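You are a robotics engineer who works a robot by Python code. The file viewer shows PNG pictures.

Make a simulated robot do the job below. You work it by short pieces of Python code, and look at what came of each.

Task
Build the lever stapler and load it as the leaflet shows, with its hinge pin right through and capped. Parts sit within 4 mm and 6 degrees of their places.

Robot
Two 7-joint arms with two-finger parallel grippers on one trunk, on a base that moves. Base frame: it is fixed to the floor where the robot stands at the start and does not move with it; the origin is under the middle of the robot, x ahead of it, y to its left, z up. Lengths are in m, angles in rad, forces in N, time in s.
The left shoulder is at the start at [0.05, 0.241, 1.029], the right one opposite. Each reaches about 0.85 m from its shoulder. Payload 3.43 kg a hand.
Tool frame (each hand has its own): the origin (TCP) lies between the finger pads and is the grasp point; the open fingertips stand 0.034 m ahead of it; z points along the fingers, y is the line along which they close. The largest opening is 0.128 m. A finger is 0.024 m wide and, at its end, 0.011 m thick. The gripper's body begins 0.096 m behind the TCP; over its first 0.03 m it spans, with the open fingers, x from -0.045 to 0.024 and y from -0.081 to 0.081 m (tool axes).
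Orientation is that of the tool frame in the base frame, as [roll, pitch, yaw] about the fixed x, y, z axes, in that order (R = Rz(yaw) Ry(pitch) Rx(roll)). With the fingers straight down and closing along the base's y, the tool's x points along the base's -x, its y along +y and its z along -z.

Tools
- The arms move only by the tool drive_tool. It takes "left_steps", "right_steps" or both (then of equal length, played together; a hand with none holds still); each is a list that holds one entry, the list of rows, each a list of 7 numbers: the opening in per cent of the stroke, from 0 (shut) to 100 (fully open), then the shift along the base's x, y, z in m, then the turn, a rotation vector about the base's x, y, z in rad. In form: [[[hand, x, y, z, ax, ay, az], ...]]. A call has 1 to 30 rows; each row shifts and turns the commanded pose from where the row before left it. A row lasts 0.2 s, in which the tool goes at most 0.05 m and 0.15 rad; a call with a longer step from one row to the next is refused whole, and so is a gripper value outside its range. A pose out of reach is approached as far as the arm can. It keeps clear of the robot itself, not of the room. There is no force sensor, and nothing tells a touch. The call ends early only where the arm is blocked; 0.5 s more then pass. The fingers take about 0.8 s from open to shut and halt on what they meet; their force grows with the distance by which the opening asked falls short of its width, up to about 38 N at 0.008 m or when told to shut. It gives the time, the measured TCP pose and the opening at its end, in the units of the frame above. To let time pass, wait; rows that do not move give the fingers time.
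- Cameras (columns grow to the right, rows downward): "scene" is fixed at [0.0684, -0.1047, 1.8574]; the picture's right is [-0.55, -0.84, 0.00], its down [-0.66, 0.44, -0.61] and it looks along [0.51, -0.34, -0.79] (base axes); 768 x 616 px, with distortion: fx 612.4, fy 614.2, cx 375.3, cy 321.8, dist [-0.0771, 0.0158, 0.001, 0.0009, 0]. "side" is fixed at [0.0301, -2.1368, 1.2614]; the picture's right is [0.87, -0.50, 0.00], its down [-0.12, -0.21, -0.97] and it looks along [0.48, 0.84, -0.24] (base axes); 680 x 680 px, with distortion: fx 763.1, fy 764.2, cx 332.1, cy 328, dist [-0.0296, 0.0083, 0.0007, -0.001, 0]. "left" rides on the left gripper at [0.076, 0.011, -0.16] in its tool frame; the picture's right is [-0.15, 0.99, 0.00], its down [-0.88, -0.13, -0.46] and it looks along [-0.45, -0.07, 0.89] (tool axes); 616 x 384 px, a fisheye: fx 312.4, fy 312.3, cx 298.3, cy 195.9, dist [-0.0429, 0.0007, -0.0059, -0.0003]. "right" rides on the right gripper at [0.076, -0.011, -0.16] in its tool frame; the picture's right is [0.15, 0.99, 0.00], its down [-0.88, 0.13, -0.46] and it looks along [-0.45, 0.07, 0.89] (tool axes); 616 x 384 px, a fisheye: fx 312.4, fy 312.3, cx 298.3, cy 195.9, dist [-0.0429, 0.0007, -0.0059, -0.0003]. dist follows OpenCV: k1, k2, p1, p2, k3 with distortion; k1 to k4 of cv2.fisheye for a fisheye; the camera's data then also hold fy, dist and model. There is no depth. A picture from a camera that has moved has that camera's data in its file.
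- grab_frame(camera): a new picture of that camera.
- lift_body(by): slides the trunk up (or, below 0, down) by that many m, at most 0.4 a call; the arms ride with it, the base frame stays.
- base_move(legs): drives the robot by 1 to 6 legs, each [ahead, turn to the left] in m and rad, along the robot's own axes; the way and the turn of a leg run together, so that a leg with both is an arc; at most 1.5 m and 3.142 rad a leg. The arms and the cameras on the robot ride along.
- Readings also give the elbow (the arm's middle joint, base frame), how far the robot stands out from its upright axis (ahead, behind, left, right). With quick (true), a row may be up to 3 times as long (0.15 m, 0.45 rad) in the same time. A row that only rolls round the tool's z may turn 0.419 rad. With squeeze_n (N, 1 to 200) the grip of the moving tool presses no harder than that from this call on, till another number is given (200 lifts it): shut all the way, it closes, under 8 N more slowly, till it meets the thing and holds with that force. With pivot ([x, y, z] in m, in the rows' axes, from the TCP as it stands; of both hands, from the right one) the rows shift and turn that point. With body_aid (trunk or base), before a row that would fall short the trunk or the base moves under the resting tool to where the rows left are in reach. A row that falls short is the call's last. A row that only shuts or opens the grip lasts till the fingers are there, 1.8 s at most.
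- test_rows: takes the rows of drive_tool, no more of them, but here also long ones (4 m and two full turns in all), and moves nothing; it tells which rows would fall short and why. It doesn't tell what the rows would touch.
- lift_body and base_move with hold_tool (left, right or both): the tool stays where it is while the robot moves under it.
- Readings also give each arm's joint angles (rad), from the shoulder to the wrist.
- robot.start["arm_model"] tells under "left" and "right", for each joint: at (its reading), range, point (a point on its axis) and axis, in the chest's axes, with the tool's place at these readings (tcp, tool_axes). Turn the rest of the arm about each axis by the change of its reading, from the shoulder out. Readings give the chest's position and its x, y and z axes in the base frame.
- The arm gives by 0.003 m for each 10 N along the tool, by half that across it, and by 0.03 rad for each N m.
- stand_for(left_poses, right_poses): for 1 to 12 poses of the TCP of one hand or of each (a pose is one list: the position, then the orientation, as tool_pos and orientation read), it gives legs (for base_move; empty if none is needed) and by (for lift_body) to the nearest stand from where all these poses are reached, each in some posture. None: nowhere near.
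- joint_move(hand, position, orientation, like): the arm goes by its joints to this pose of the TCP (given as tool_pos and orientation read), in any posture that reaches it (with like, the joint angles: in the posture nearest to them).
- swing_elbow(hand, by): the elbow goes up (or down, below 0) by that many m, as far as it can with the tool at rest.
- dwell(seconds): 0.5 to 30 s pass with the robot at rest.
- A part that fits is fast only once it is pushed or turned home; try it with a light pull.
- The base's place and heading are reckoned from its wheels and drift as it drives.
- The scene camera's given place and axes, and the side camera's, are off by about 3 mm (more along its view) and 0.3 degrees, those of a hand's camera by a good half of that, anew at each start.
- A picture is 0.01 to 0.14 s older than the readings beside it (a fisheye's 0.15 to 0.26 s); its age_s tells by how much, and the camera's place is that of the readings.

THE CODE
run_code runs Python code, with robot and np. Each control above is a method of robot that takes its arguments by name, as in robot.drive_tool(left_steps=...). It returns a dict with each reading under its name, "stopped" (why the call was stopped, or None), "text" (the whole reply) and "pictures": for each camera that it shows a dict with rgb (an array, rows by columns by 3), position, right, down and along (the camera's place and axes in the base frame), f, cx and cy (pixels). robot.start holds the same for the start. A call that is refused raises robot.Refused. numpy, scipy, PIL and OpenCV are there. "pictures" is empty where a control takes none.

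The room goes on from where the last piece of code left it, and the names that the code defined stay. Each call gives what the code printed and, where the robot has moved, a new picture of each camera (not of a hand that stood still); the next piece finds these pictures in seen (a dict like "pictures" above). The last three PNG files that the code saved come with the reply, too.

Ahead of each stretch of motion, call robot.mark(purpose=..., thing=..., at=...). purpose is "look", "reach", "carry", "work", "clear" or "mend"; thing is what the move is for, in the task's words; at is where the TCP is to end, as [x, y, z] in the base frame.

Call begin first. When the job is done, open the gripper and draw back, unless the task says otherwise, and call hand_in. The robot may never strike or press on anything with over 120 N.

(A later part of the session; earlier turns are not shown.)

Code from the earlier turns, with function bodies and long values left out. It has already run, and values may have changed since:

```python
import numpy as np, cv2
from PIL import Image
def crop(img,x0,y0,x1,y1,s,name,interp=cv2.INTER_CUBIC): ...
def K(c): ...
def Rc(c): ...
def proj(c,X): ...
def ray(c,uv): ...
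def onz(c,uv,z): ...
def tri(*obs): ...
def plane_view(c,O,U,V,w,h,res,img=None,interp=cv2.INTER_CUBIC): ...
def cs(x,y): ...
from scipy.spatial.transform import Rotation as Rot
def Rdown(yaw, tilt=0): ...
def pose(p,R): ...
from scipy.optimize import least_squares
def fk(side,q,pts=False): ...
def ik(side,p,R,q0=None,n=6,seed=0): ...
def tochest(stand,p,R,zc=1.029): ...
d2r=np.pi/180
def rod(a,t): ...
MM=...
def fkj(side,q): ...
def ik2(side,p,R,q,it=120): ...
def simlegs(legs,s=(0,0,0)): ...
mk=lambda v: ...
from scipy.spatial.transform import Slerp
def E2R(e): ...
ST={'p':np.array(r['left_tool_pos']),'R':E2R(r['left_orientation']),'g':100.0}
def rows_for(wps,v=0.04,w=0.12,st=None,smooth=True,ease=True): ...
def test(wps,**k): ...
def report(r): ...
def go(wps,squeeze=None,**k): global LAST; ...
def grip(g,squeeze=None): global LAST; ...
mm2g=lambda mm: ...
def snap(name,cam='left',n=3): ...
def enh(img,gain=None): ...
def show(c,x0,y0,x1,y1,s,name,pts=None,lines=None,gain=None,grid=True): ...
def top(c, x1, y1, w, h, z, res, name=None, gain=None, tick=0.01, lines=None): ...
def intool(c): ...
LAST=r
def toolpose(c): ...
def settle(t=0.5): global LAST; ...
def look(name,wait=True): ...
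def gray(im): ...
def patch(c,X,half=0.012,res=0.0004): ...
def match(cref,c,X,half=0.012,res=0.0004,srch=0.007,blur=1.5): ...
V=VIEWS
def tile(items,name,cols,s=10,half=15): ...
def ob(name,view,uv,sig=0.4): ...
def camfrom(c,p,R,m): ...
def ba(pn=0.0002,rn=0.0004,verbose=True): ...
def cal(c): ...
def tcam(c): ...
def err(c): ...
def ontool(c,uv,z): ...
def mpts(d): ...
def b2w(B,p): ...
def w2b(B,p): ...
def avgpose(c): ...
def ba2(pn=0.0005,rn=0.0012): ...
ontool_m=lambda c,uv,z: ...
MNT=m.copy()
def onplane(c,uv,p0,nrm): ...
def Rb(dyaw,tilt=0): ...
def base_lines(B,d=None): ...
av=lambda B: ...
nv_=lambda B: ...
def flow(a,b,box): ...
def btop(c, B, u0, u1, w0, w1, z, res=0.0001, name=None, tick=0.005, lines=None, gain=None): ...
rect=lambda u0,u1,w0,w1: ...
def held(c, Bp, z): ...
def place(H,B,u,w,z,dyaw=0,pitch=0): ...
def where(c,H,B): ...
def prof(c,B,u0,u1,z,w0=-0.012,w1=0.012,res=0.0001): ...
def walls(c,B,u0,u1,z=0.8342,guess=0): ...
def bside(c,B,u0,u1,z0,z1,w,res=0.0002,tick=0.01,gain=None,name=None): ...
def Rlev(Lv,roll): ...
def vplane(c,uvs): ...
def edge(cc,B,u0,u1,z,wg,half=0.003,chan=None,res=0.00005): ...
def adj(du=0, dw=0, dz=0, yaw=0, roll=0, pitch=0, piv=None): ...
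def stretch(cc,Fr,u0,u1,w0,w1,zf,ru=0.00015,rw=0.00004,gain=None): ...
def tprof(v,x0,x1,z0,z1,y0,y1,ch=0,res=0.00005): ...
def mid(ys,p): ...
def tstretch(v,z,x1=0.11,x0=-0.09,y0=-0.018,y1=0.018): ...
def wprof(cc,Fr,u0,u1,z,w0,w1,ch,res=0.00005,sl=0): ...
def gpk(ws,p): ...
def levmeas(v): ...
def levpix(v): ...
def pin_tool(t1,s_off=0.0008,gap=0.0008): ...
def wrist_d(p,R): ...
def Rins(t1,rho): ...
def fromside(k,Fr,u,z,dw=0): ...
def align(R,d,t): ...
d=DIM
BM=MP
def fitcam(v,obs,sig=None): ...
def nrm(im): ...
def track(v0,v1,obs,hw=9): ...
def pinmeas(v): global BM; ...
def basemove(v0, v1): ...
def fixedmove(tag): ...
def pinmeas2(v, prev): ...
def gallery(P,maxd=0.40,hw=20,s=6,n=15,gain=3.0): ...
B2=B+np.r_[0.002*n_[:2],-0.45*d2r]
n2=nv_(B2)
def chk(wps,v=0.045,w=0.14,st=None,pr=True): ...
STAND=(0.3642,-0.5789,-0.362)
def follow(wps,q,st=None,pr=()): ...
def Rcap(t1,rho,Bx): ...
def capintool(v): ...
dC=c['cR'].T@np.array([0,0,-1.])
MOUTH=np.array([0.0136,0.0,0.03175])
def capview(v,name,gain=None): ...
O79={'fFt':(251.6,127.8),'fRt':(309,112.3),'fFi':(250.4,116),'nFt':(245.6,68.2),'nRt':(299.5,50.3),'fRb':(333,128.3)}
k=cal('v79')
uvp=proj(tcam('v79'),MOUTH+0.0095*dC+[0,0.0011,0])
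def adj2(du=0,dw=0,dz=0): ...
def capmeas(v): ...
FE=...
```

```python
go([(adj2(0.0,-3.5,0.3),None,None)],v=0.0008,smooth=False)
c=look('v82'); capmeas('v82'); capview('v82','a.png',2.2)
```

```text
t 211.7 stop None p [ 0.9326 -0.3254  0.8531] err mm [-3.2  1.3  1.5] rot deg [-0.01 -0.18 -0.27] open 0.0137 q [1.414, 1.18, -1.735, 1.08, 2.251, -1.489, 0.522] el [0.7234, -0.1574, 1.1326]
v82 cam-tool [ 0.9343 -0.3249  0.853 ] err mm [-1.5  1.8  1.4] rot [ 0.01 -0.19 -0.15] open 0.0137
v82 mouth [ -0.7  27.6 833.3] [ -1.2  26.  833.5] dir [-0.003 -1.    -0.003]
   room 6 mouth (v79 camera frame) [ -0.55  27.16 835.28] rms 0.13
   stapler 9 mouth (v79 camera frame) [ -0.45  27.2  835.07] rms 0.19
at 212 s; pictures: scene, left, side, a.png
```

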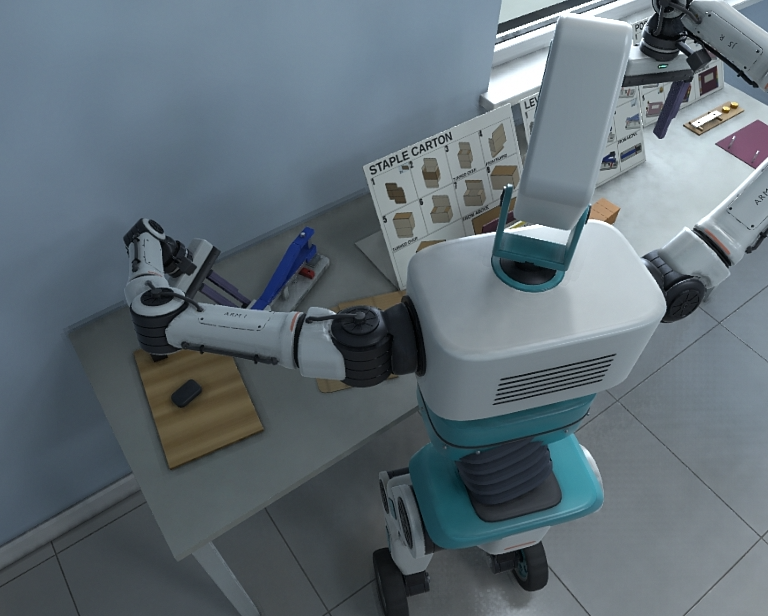

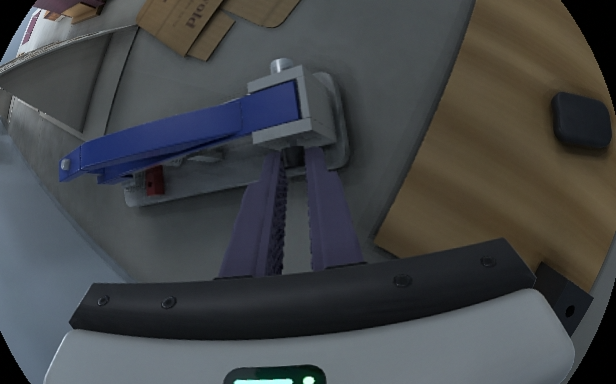

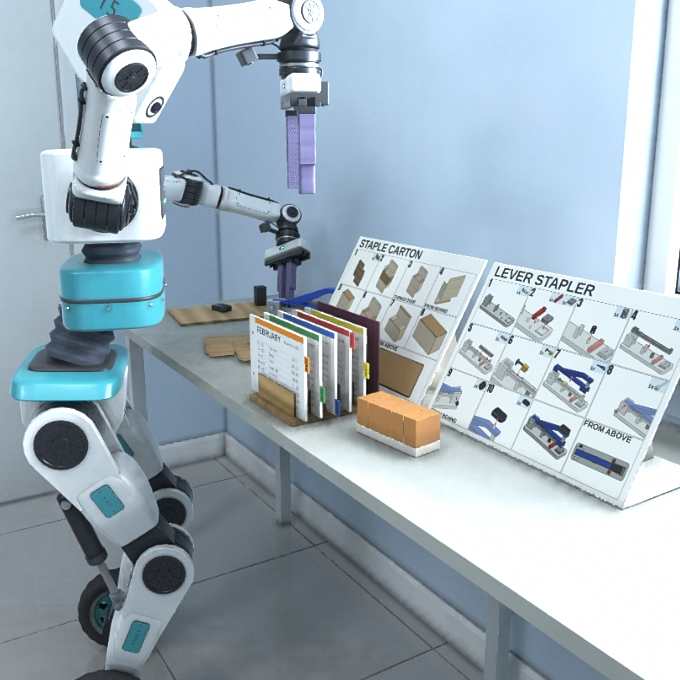

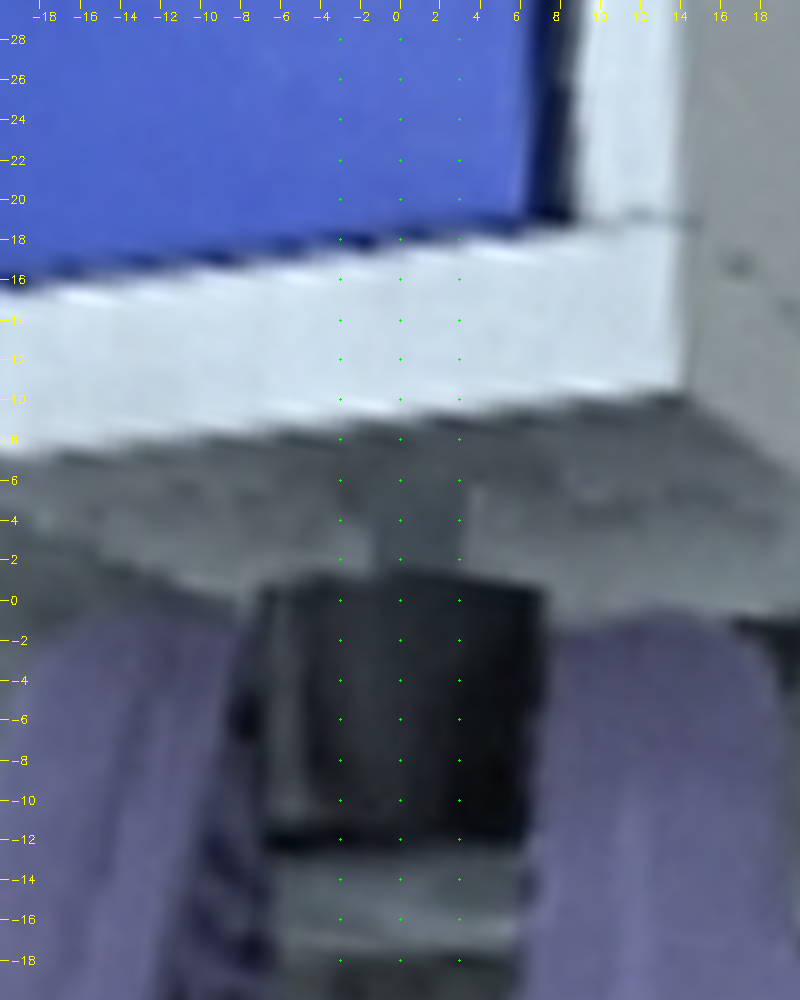

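```python
def headview(vs,name):
    ims=[]
    for v in vs:
        k=cal(v); ims.append(btop(k,B2,-0.03,0.03,-0.045,0.045,0.8333,res=0.00015,gain=1.5))
    Image.fromarray(np.hstack(ims)).save(name)
headview(['v79','v81','v82'],'a.png')
```

```text
at 212 s; pictures: a.png
```

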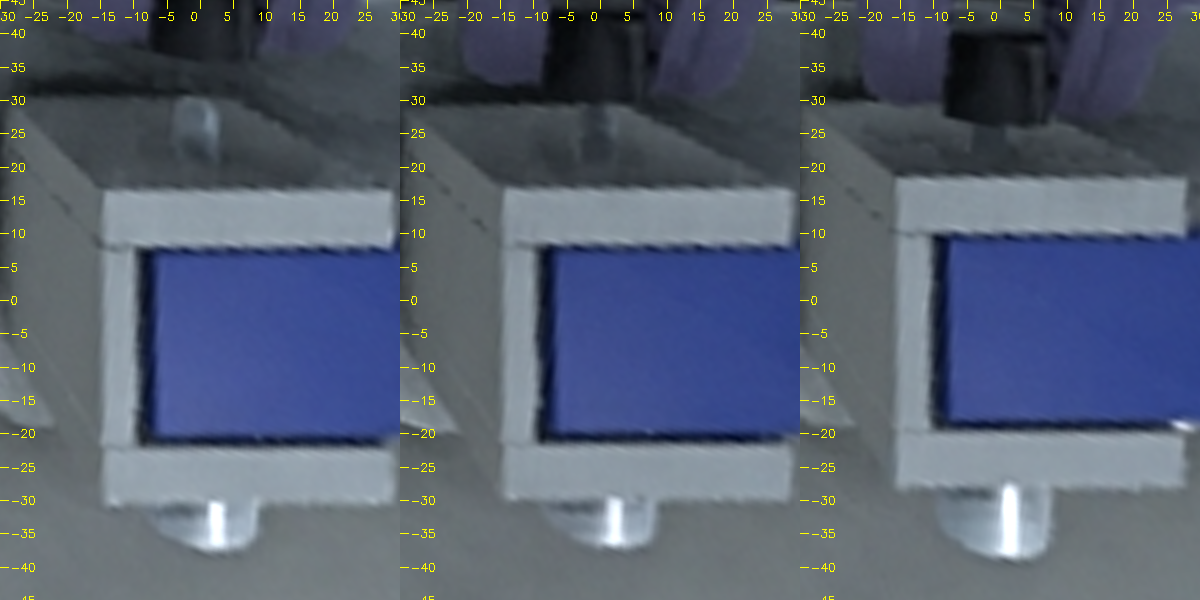

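```python
cr=snap('r0','right',n=5); show(cr,0,0,616,384,2,'a.png')
print(cr['position'],cr['along'])
cs3=snap('sd12','side',n=5); show(cs3,190,220,500,470,4,'b.png')
print(LAST['text'])
for n in ['left','right']: print(n,MM[n]['lim'].tolist())
```

```text
[ 0.5225 -1.0143  1.3736] [ 0.4453 -0.0971 -0.8901]
t: 212.2
left_tool_pos: [0.9327, -0.3253, 0.8532]
left_orientation: [-2.744, -0.48, -2.859]
left_opening: 0.0137
left_joint angles: [1.414, 1.18, -1.735, 1.079, 2.251, -1.489, 0.522]
left_elbow: [0.7234, -0.1574, 1.1326]
right_tool_pos: [0.5976, -1.0302, 1.2138]
right_orientation: [-3.141, 0.0, 2.781]
right_opening: 0.128
right_joint angles: [-0.208, 2.332, 0.623, 1.623, -0.792, 1.784, -2.676]
right_elbow: [0.3063, -1.044, 1.3704]
trunk travel left (down, up): [-0.329, 0.072]
robot x, y, heading: [0.364, -0.5797, -0.359]
stands out: [0.52, 0.28, 0.623, 0.531]
chest position: [0.3642, -0.5779, 1.1589]
chest axes: [[0.9351, -0.3544, 0.0], [0.3544, 0.9351, 0.0], [0.0, 0.0, 1.0]]
left [[-1.15192, 2.96706], [-0.40143, 2.56563], [-2.56563, 2.56563], [0.03491, 2.51327], [-2.86234, 2.86234], [-2.00713, 2.00713], [-3.00197, 3.00197]]
right [[-1.15192, 2.96706], [-0.40143, 2.56563], [-2.56563, 2.56563], [0.03491, 2.51327], [-2.86234, 2.86234], [-2.00713, 2.00713], [-3.00197, 3.00197]]
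at 212 s; pictures: a.png, b.png
```

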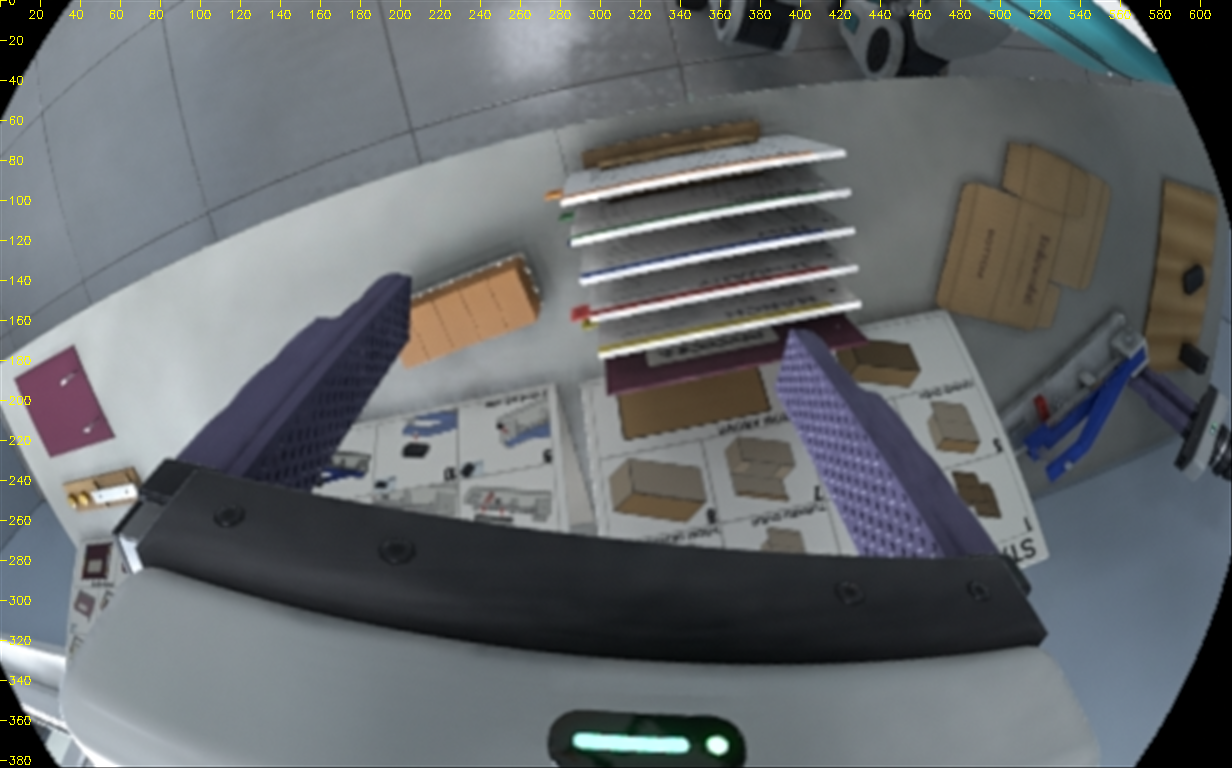

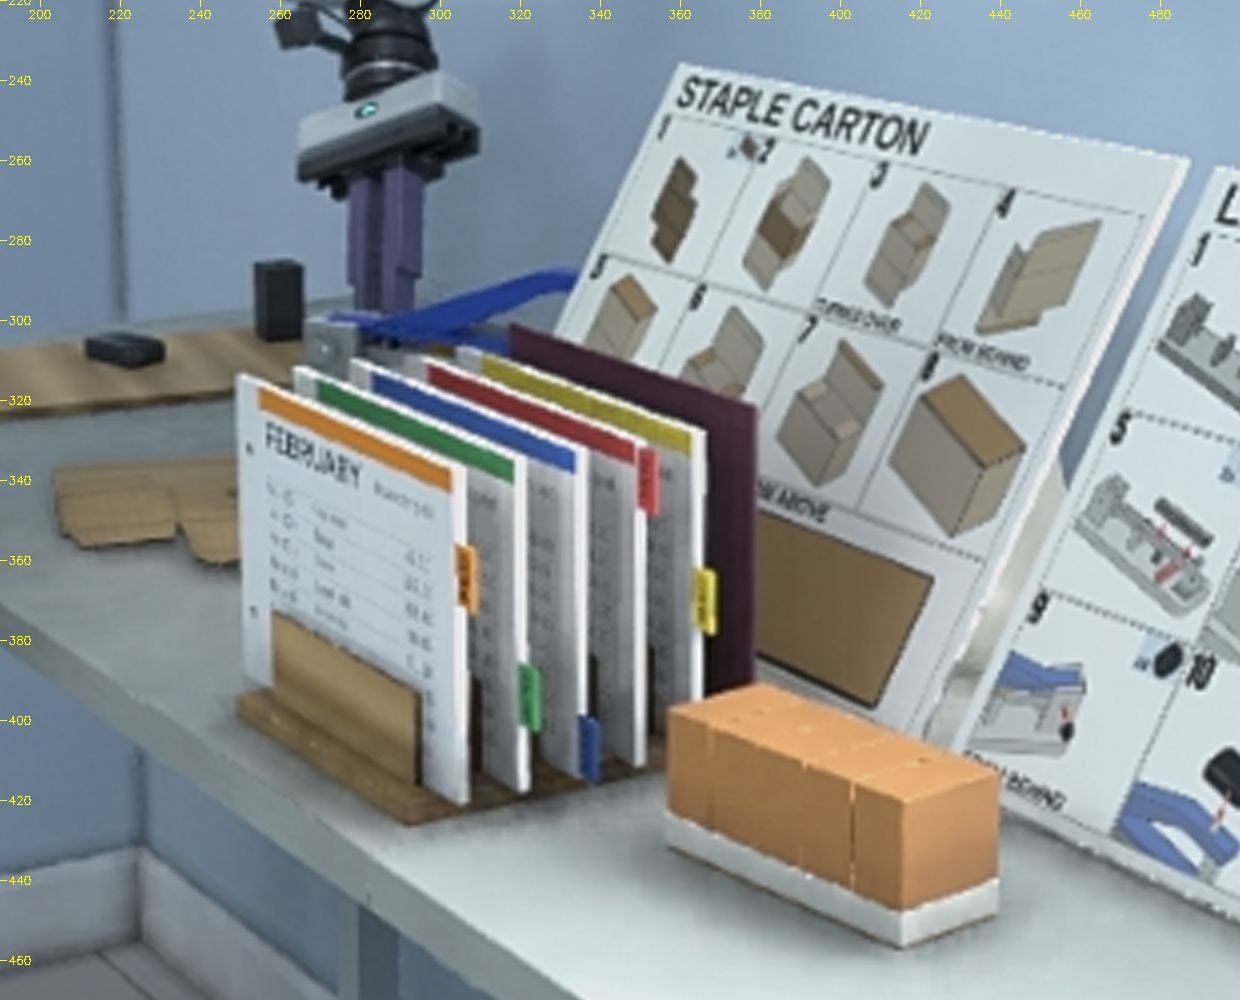

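```python
sd=V['sd12']; cr=V['r0']
for n,a,b in [('sheet TL',(249.3,313.3),(422.5,77.5)),('sheet TR',(305,336),(281,102)),('purple TL',(317.5,301),(433,172)),('leaflet TL',(360,235.5),(523,277))]:
    print(n,tri((sd,a),(cr,b)))
print('leaflet BL',onz(cr,(473,155),0.781))
SR={'p':np.array(LAST['right_tool_pos']),'R':E2R(LAST['right_orientation']),'g':100.0}
qr=np.array(LAST['right_joint angles'])
for hd,t in [(28,60),(28,50),(40,55),(28,70),(-152,-60),(-152,-50)]:
    Rr=Rdown(hd*d2r,t*d2r); edge_=np.array([-0.012*np.sign(t),0,0.034])
    pr=b2w(B2,[0,-0.0325,0.8333])-Rr@edge_
    q=qr.copy(); s=dict(SR); out=[]
    wps=[([0.66,-0.72,1.13],Slerp([0,1],Rot.from_matrix([SR['R'],Rr]))([0.5]).as_matrix()[0],0),(pr-0.05*n2+[0,0,0.04],Rr,0),(pr-0.02*n2,Rr,0),(pr,Rr,0)]
    for wp in wps:
        rows,e=rows_for([wp],v=0.04,w=0.2,st=s); p=s['p'].copy(); R=s['R'].copy(); mm=9; me=0
        for r in rows:
            p=p+r[1:4]; R=Rot.from_rotvec(r[4:]).as_matrix()@R
            er,mg,q,el=ik2('right',*tochest(STAND,p,R,1.155),q,it=30); mm=min(mm,mg); me=max(me,er)
        s=e
    elw=Rot.from_euler('z',STAND[2]).apply(el)+[STAND[0],STAND[1],1.155]
    rows,_=rows_for(wps,v=0.045,w=0.14,st=SR)
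    print(hd,t,round(me,4),round(mg,2),np.round(q,2),'elbow',np.round(elw,3),len(rows),robot.test_rows(right_steps=[rows[:30]])['text'])
```

```text
sheet TL (array([ 0.5898, -0.8465,  0.9438]), [array([-0.5,  0. ]), array([-0.1,  0.5])])
sheet TR (array([ 0.5938, -1.0552,  0.9453]), [array([-2.6,  0.5]), array([-0.7,  3.1])])
purple TL (array([ 0.7379, -0.8444,  0.9515]), [array([-0.1,  0. ]), array([-0. ,  0.1])])
leaflet TL (array([ 0.9371, -0.6808,  1.0509]), [array([-0.1,  0.1]), array([-0. ,  0.2])])
leaflet BL [ 0.8018 -0.6688  0.781 ]
28 60 0.7546 0.0 [-1.15  2.57  0.82  2.49 -2.86  2.01 -0.02] elbow [ 0.504 -1.057  1.251] 20 right hand would fall short: row 9, 10, 11, 12, 13, 14, 15, 16, 17, 18, 19, 20 (row 9: joint 2 at its end (1 is at the shoulder); short by 0.028 m and 0.052 rad; no clear posture reaches the last pose from here; it does with the tool turned by [0.122, 0.07, 0.227] rad about the base axes; with body_aid the robot looks for a place from which the rows are in reach)
28 50 0.7107 0.0 [-1.15  2.57  1.03  2.5  -2.86  2.01 -0.54] elbow [ 0.505 -1.055  1.255] 20 right hand would fall short: row 9, 10, 11, 12, 13, 14, 15, 16, 17, 18, 19, 20 (row 9: joint 2 at its end (1 is at the shoulder); short by 0.041 m and 0.07 rad; no clear posture reaches the last pose from here; it does with the tool turned by [0.192, -0.105, 0.14] rad about the base axes; with body_aid the robot looks for a place from which the rows are in reach)
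40 55 0.7334 0.0 [-1.15  2.57  0.88  2.51 -2.86  2.01 -0.46] elbow [ 0.505 -1.057  1.253] 19 right hand would fall short: row 9, 10, 11, 12, 13, 14, 15, 16, 17, 18, 19 (row 9: joint 2 at its end (1 is at the shoulder); short by 0.032 m and 0.052 rad; no clear posture reaches the last pose from here; it does with the tool turned by [0.122, 0.105, 0.209] rad about the base axes; with body_aid the robot looks for a place from which the rows are in reach)
28 70 0.8678 0.0 [-1.15  2.57  0.61  2.38 -2.86  2.01  0.8 ] elbow [ 0.503 -1.06   1.248] 20 right hand would fall short: row 9, 10, 11, 12, 13, 14, 15, 16, 17, 18, 19, 20 (row 9: joint 2 at its end (1 is at the shoulder); short by 0.02 m and 0.035 rad; no clear posture reaches the last pose from here; it does with the tool turned by [-0.035, 0.192, 0.175] rad about the base axes; with body_aid the robot looks for a place from which the rows are in reach)
-152 -60 0.7385 0.0 [-1.15  2.57  0.86  2.49 -2.86  2.01  2.98] elbow [ 0.504 -1.057  1.252] 21 right hand would fall short: row 13, 14, 15, 16, 17, 18, 19, 20, 21 (row 13: joint 1, 2 at its end (1 is at the shoulder); short by 0.045 m and 0.122 rad; no clear posture reaches the last pose from here; it does with the tool turned by [0.122, 0.07, 0.227] rad about the base axes; with body_aid the robot looks for a place from which the rows are in reach)
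-152 -50 0.7099 0.0 [-1.15  2.57  1.04  2.5  -2.86  2.01  2.59] elbow [ 0.505 -1.055  1.255] 21 right hand would fall short: row 12, 13, 14, 15, 16, 17, 18, 19, 20, 21 (row 12: joint 1, 2 at its end (1 is at the shoulder); short by 0.035 m and 0.087 rad; no clear posture reaches the last pose from here; it does with the tool turned by [0.297, 0.157, 0.401] rad about the base axes; with body_aid the robot looks for a place from which the rows are in reach)
at 212 s; pictures: scene, side
```

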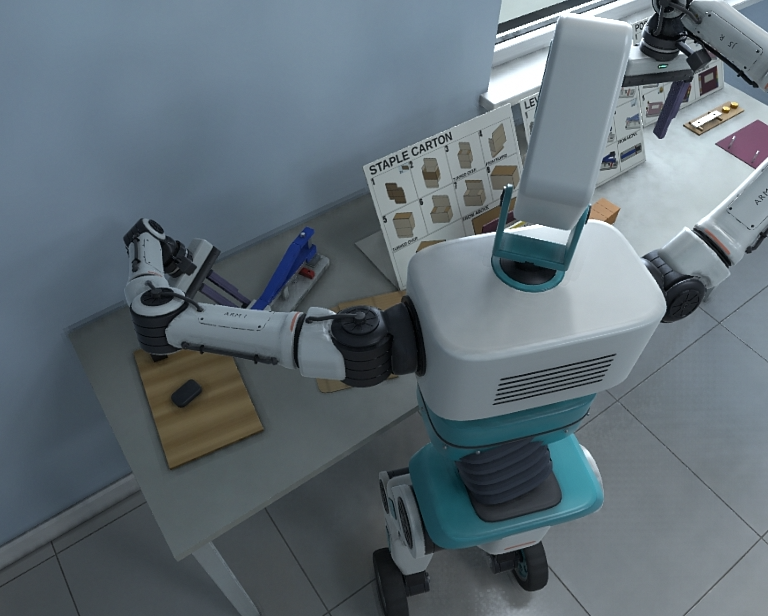

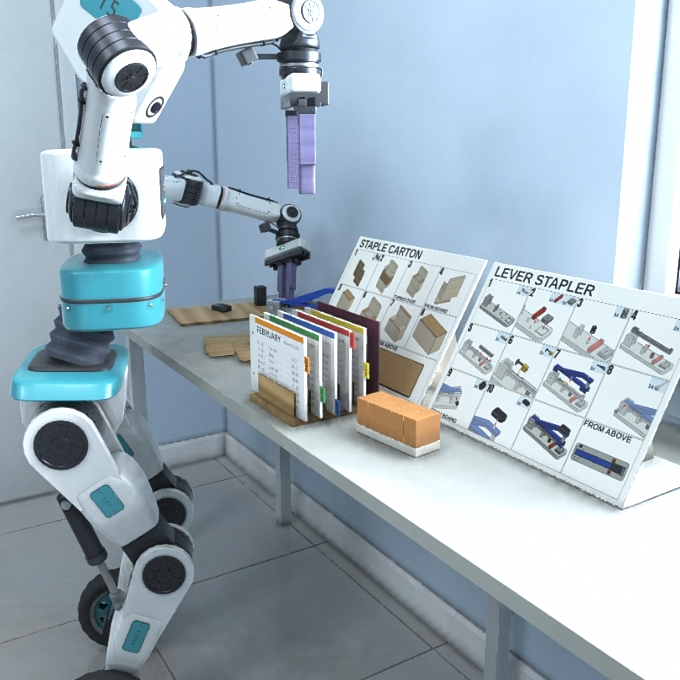

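```python
rng=np.random.default_rng(0); lim=MM['right']['lim']
def toworld(x,zc=1.155): return Rot.from_euler('z',STAND[2]).apply(x)+[STAND[0],STAND[1],zc]
res={}
for hd in [40,50,60,70,80]:
    for t in [45,55,65]:
        for flip in [0,1]:
            Rr=Rdown(hd*d2r,t*d2r) if not flip else Rdown((hd-180)*d2r,-t*d2r)
            pr=b2w(B2,[0,-0.0325,0.8333])-0.034*Rr[:,2]
            sols=[]
            for i in range(6):
                q0_=lim[:,0]+(lim[:,1]-lim[:,0])*rng.uniform(0.1,0.9,7)
                er,mg,q,el=ik2('right',*tochest(STAND,pr,Rr,1.155),q0_,it=80)
                if er<0.001: sols.append((round(mg,2),np.round(q,2),np.round(toworld(el),3)))
            sols.sort(key=lambda s:-s[0]); res[hd,t,flip]=sols
            if sols: print(hd,t,flip,*sols[0],len(sols))
```

```text
40 55 0 0.08 [ 0.9  -0.32 -1.53  1.32  0.3  -0.86  0.75] [ 0.579 -0.793  0.977] 2
40 55 1 0.08 [ 1.02 -0.32 -1.64  1.32  0.34 -0.82 -2.25] [ 0.596 -0.8    1.003] 2
40 65 0 0.15 [ 0.93 -0.26 -1.69  1.36  0.01 -0.7   1.11] [ 0.581 -0.814  0.978] 2
40 65 1 0.15 [ 0.91 -0.25 -1.67  1.36  0.01 -0.7  -2.07] [ 0.577 -0.814  0.973] 1
50 45 0 0.03 [ 1.19 -0.37 -1.63  1.19  0.87 -0.79  0.49] [ 0.616 -0.793  1.049] 4
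50 45 1 0.03 [ 1.14 -0.37 -1.58  1.19 -2.31  0.82  0.45] [ 0.612 -0.792  1.038] 3
50 55 0 0.13 [ 1.1  -0.27 -1.66  1.3   0.6  -0.63  0.66] [ 0.606 -0.819  1.02 ] 5
50 55 1 0.13 [ 1.07 -0.27 -1.63  1.3  -2.55  0.65  0.61] [ 0.602 -0.818  1.012] 1
50 65 0 0.21 [ 0.92 -0.2  -1.59  1.33  0.29 -0.5   0.71] [ 0.577 -0.832  0.973] 4
50 65 1 0.18 [ 1.14 -0.23 -1.83  1.33  0.14 -0.45 -1.95] [ 0.608 -0.834  1.025] 5
60 45 0 0.05 [ 1.15 -0.35 -1.54  1.11  1.08 -0.77  0.08] [ 0.613 -0.797  1.039] 3
60 45 1 0.05 [ 1.17 -0.35 -1.57  1.11 -2.04  0.75  0.09] [ 0.615 -0.798  1.044] 3
60 55 0 0.15 [ 0.99 -0.25 -1.48  1.22  0.93 -0.63  0.04] [ 0.592 -0.82   0.995] 4
60 55 1 0.15 [ 1.01 -0.25 -1.5   1.22 -2.2   0.61  0.06] [ 0.594 -0.821  0.999] 3
60 65 0 0.21 [ 0.81 -0.19 -1.37  1.24  0.88 -0.48 -0.15] [ 0.559 -0.826  0.95 ] 5
60 65 1 0.2 [ 0.76 -0.2  -1.32  1.24 -2.27  0.52 -0.21] [ 0.552 -0.821  0.942] 4
70 45 0 0.03 [ 1.19 -0.37 -1.55  0.98  1.42 -0.75 -0.33] [ 0.617 -0.793  1.051] 3
70 45 1 0.03 [ 1.12 -0.37 -1.44  0.98  1.3  -0.82  2.79] [ 0.61  -0.789  1.034] 4
70 55 0 0.13 [ 1.01 -0.28 -1.42  1.07 -1.82  0.66  2.68] [ 0.596 -0.814  1.001] 3
70 55 1 0.13 [ 1.09 -0.27 -1.54  1.07 -1.7   0.57 -0.44] [ 0.606 -0.82   1.021] 3
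70 65 0 0.19 [ 0.9  -0.21 -1.39  1.09  1.49 -0.51 -0.73] [ 0.577 -0.826  0.973] 4
70 65 1 0.15 [ 1.28 -0.25 -1.94  1.09 -0.48  0.16 -1.29] [ 0.622 -0.833  1.063] 1
80 55 0 0.06 [ 1.1  -0.34 -1.47  0.85 -1.35  0.73  2.21] [ 0.608 -0.798  1.028] 4
80 55 1 0.06 [ 1.25 -0.35 -1.73  0.85 -0.97  0.6  -1.02] [ 0.621 -0.802  1.062] 2
80 65 0 0.11 [ 1.02 -0.29 -1.47  0.84  2.05 -0.64 -1.23] [ 0.598 -0.81   1.005] 3
80 65 1 0.1 [ 1.21 -0.3  -1.82  0.84 -0.49  0.52 -1.46] [ 0.617 -0.814  1.047] 1
at 212 s; pictures: none, as the robot has not moved
```

```python
def circ(Bx,w,r,u=0,z=0.8333,n=24): return b2w(Bx,[(u+r*np.cos(t),w,z+r*np.sin(t)) for t in np.linspace(0,2*np.pi,n+1)])
def fitB(v,obs,B0):
    k=cal(v); P=np.array([BM[n] for n in obs]); uv=np.array(list(obs.values()))
    s=least_squares(lambda x:np.r_[(proj(k,b2w(B0+x,P))-uv).ravel(),x[2]/0.003*0.4],np.zeros(3),x_scale=0.001); return B0+s.x
B79=fitB('v79',{n:O79[n] for n in ['fFt','fRt','fFi','nFt','nRt']},B2)
B75=fitB('v75',{'nRt':(271.5,144.8),'nFt':(321.3,132.3),'fFt':(314.8,83.7),'fRt':(267.7,97)},B2)
def ov(v,Bx,box,s,hw=-0.0324,tw=0.0292,gain=None):
    ch=b2w(Bx,[BM[n] for n in ['nRt','nFt','fFt','fRt','nRt']])
    a=show(cal(v),*box,s,'t.png',gain=gain); b=show(cal(v),*box,s,'t.png',lines=[ch,circ(Bx,hw,0.008),circ(Bx,-0.0214,0.008),circ(Bx,tw,0.003)],gain=gain)
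    return np.hstack([a,b])
Image.fromarray(ov('v79',B79,(260,40,310,75),14)).save('a.png')
Image.fromarray(ov('v79',B79,(270,110,315,145),15)).save('b.png')
Image.fromarray(ov('v75',B75,(280,128,330,170),14)).save('c.png')
```

```text
at 212 s; pictures: b.png, t.png, c.png
```

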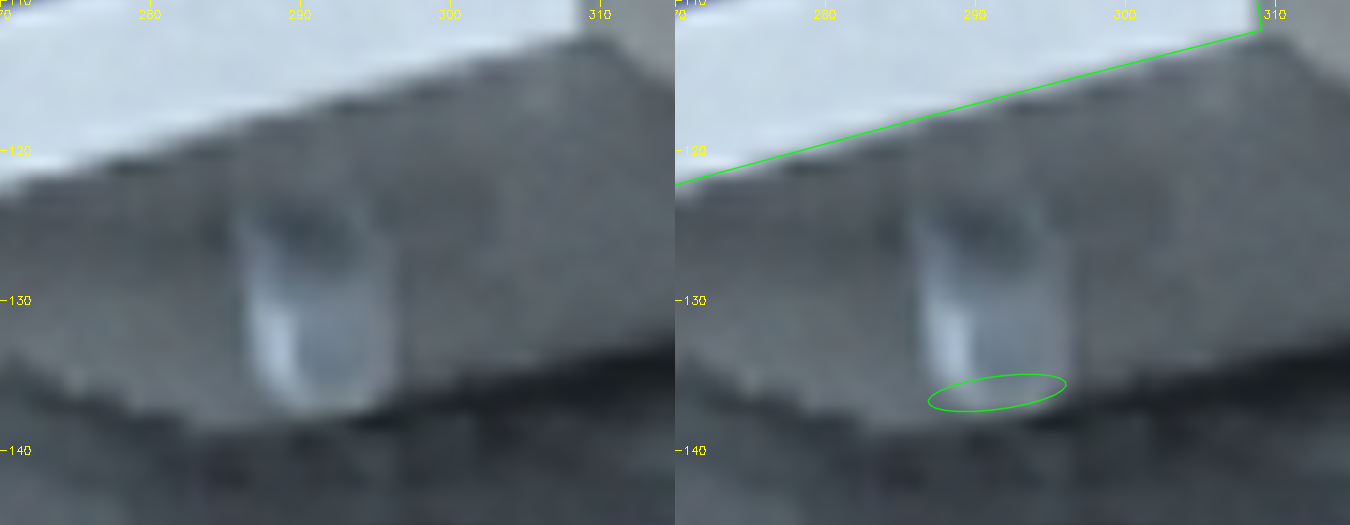

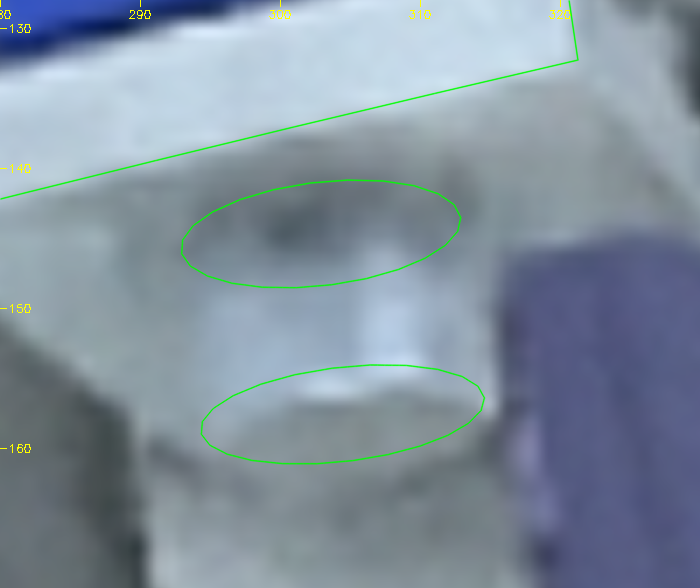

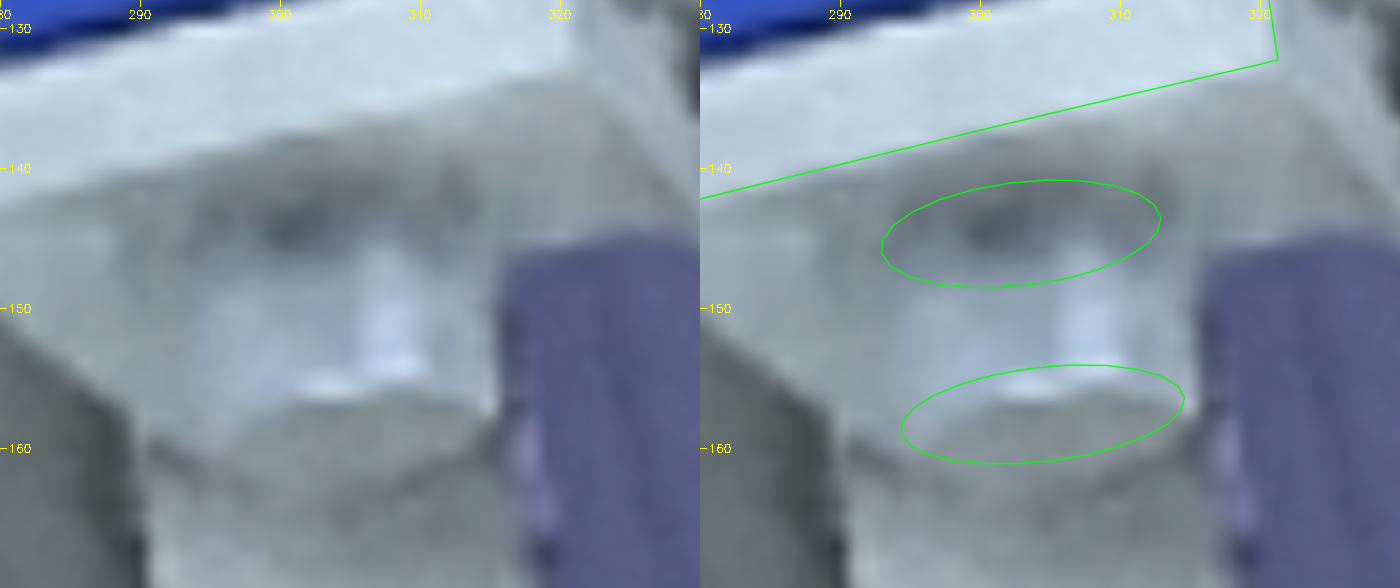

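```python
robot.mark(purpose='mend',thing='cap',at=list(map(float,adj2(0,-4,-1))))
go([(adj2(-0.2,2.2,-0.9),None,None)],v=0.001,smooth=False)
def headpos(v):
    # distance from the near cheek's top edge to the head's end, in the plane of the pin's axis
    k=cal(v); im=gray(plane_view(k,b2w(B2,[0.004,-0.05,0.8333]),av(B2),nv_(B2),0.002,0.03,0.00005,k['f32'])).mean(1); ws=-0.05+np.arange(len(im))*0.00005
    im2=gray(plane_view(k,b2w(B2,[0.014,-0.05,0.8333]),av(B2),nv_(B2),0.008,0.03,0.00005,k['f32'])).mean(1)
    g=np.gradient(cv2.GaussianBlur(im[:,None].astype(np.float32),(0,0),6)[:,0]); g2=np.gradient(cv2.GaussianBlur(im2[:,None].astype(np.float32),(0,0),6)[:,0])
    i2=np.argmax(g2); i1=np.argmax(g[:i2-60]); return round((ws[i2]-ws[i1])*1e3,2)
c=look('v83'); capmeas('v83'); capview('v83','a.png',2.2)
print([(v,headpos(v)) for v in ['v79','v80','v81','v82','v83']])
```

```text
t 213.2 stop None p [ 0.937  -0.3253  0.8526] err mm [-0.7  0.2  1.9] rot deg [-0.01 -0.18 -0.27] open 0.0137 q [1.41, 1.168, -1.733, 1.052, 2.253, -1.496, 0.51] el [0.7235, -0.1594, 1.131]
v83 cam-tool [ 0.9372 -0.3258  0.8534] err mm [-0.5 -0.3  2.7] rot [-0.06 -0.14 -0.01] open 0.0137
v83 mouth [  1.4  29.8 833.8] [  0.9  29.6 832.9] dir [-0.    -1.    -0.002]
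   room 6 mouth (v79 camera frame) [ -0.12  30.32 834.08] rms 0.12
   stapler 9 mouth (v79 camera frame) [ -0.08  30.44 834.15] rms 0.23
[('v79', np.float64(16.65)), ('v80', np.float64(6.65)), ('v81', np.float64(6.85)), ('v82', np.float64(10.25)), ('v83', np.float64(10.15))]
at 214 s; pictures: scene, left, side, a.png
```

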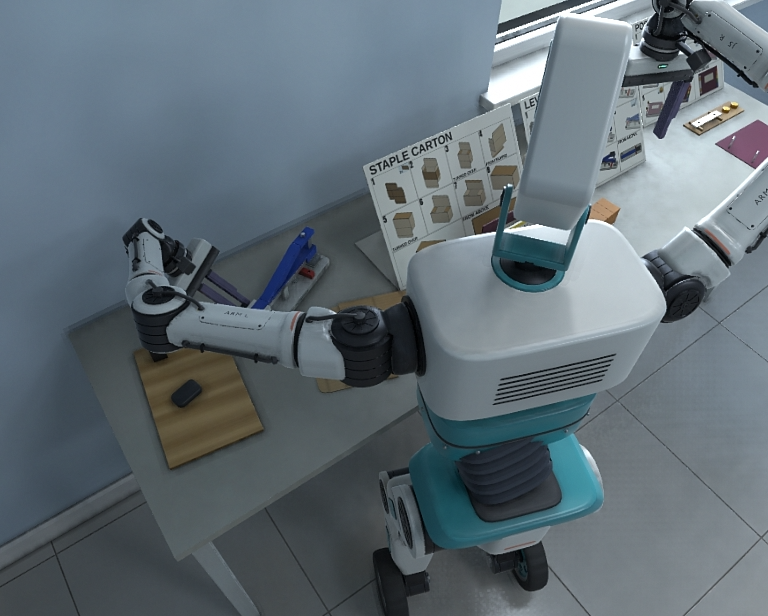

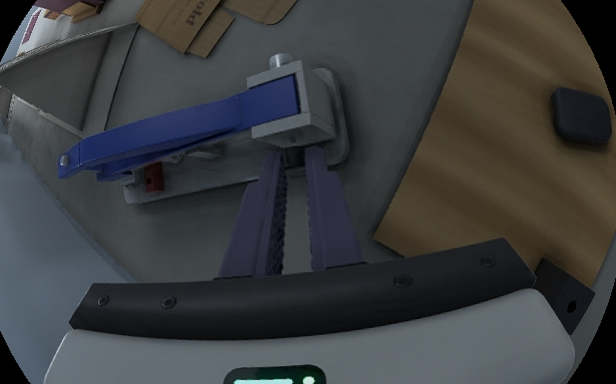

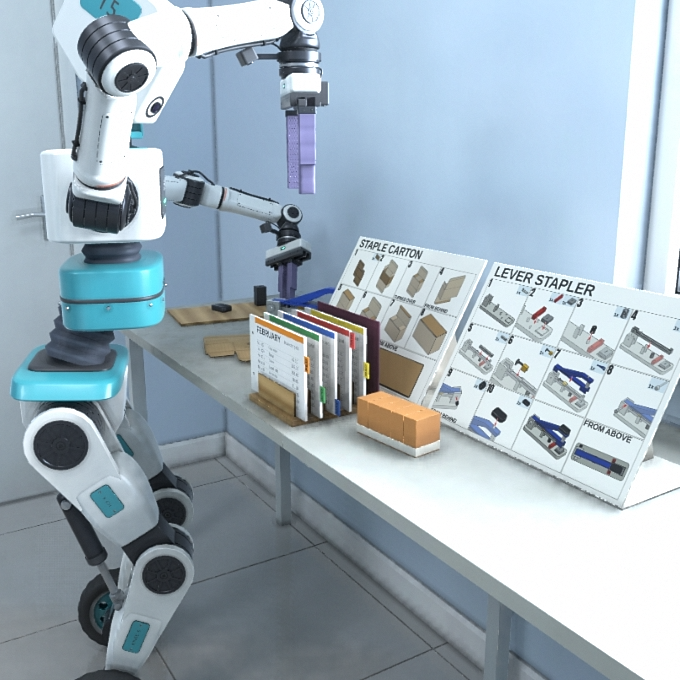

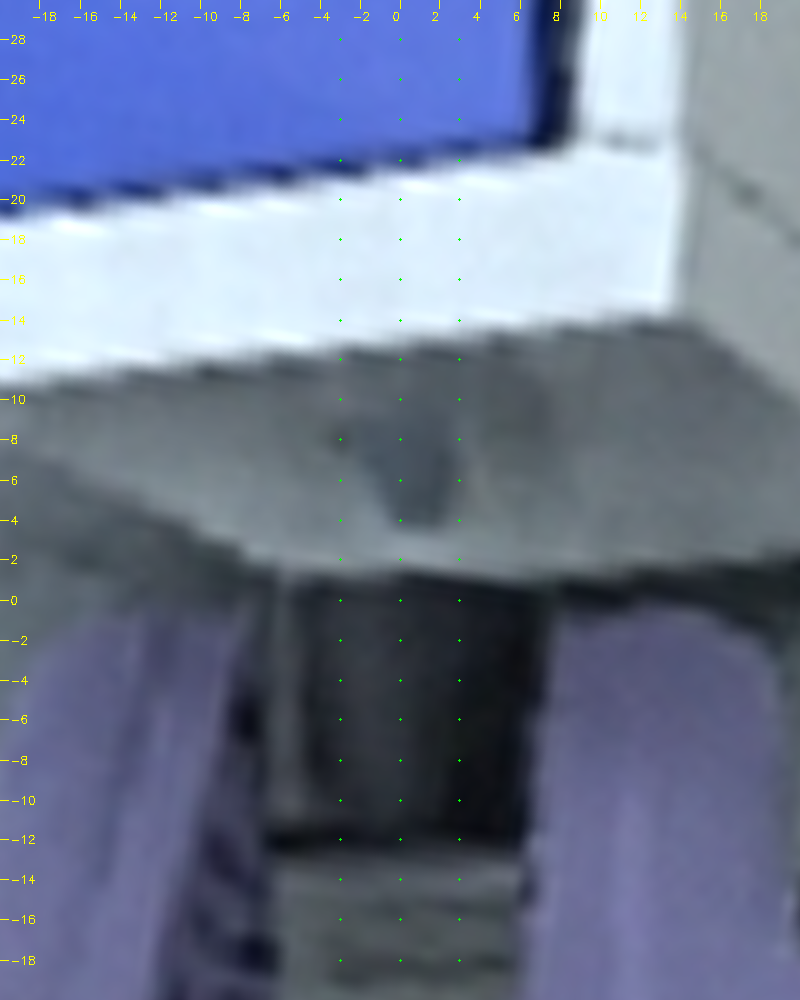

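```python
go([(adj2(-0.75,-2.0,0.0),None,None)],v=0.0007,smooth=False)
c=look('v84'); capmeas('v84'); capview('v84','a.png',2.2); print(headpos('v84'))
```

```text
t 214.8 stop None p [ 0.9337 -0.3255  0.8522] err mm [-1.9  0.3  1.5] rot deg [-0.01 -0.18 -0.27] open 0.0137 q [1.41, 1.176, -1.733, 1.07, 2.251, -1.491, 0.515] el [0.7201, -0.1569, 1.1334]
v84 cam-tool [ 0.9348 -0.3245  0.8531] err mm [-0.8  1.3  2.3] rot [ 0.11 -0.17 -0.07] open 0.0137
v84 mouth [ -0.9  28.2 833.3] [ -0.6  26.8 832.6] dir [-0.001 -1.    -0.003]
   room 6 mouth (v79 camera frame) [ -1.27  28.38 834.36] rms 0.18
   stapler 9 mouth (v79 camera frame) [ -1.36  28.66 834.41] rms 0.25
10.6
at 215 s; pictures: scene, side, a.png
```

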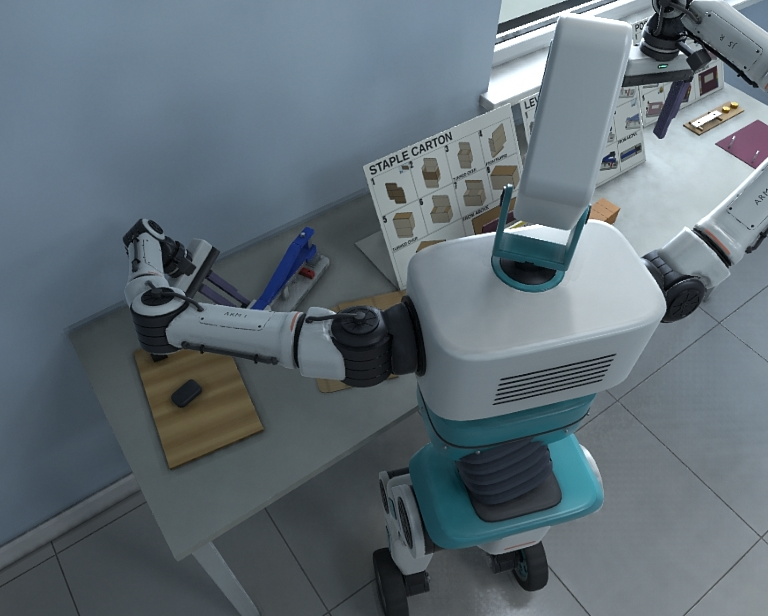

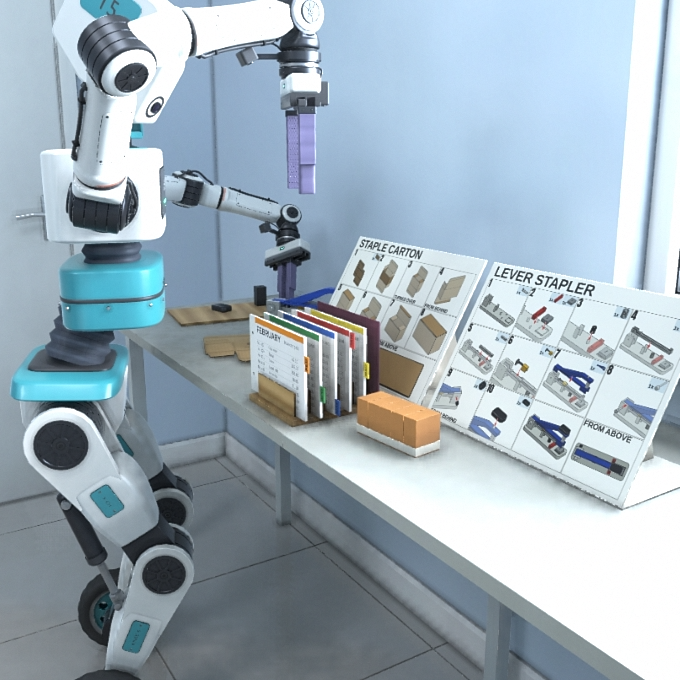

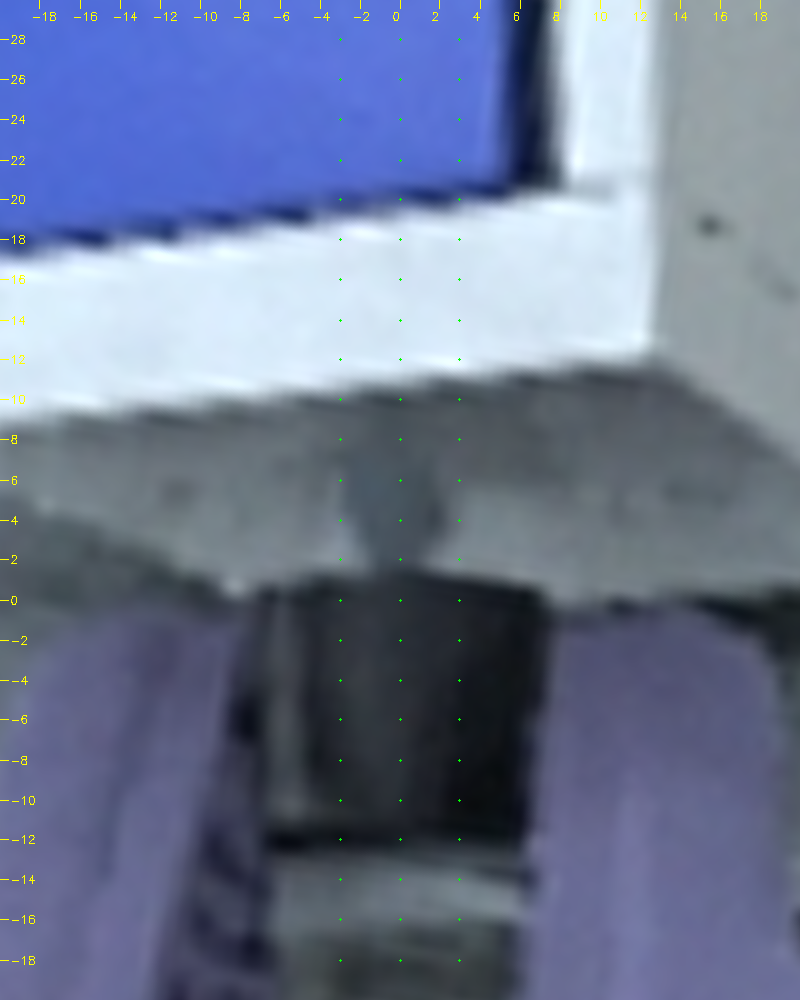

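```python
go([(adj2(0.15,-3.0,0.0),None,None)],v=0.0007,smooth=False)
c=look('v85'); capmeas('v85'); capview('v85','a.png',2.2); print(headpos('v85')); headview(['v83','v84','v85'],'b.png')
```

```text
t 216.6 stop None p [ 0.9306 -0.3249  0.8519] err mm [-2.4  2.4  1.2] rot deg [-0.01 -0.18 -0.27] open 0.0137 q [1.408, 1.187, -1.731, 1.096, 2.248, -1.48, 0.525] el [0.7177, -0.1525, 1.1318]
v85 cam-tool [ 0.9321 -0.3251  0.8525] err mm [-0.9  2.2  1.8] rot [ 0.07 -0.21 -0.12] open 0.0137
v85 mouth [ -1.7  25.6 832.8] [ -2.6  24.4 832.1] dir [-0.002 -1.    -0.004]
   room 6 mouth (v79 camera frame) [ -1.56  24.59 833.31] rms 0.17
   stapler 9 mouth (v79 camera frame) [ -1.86  24.87 833.66] rms 0.45
11.3
at 217 s; pictures: scene, left, side, a.png, b.png
```

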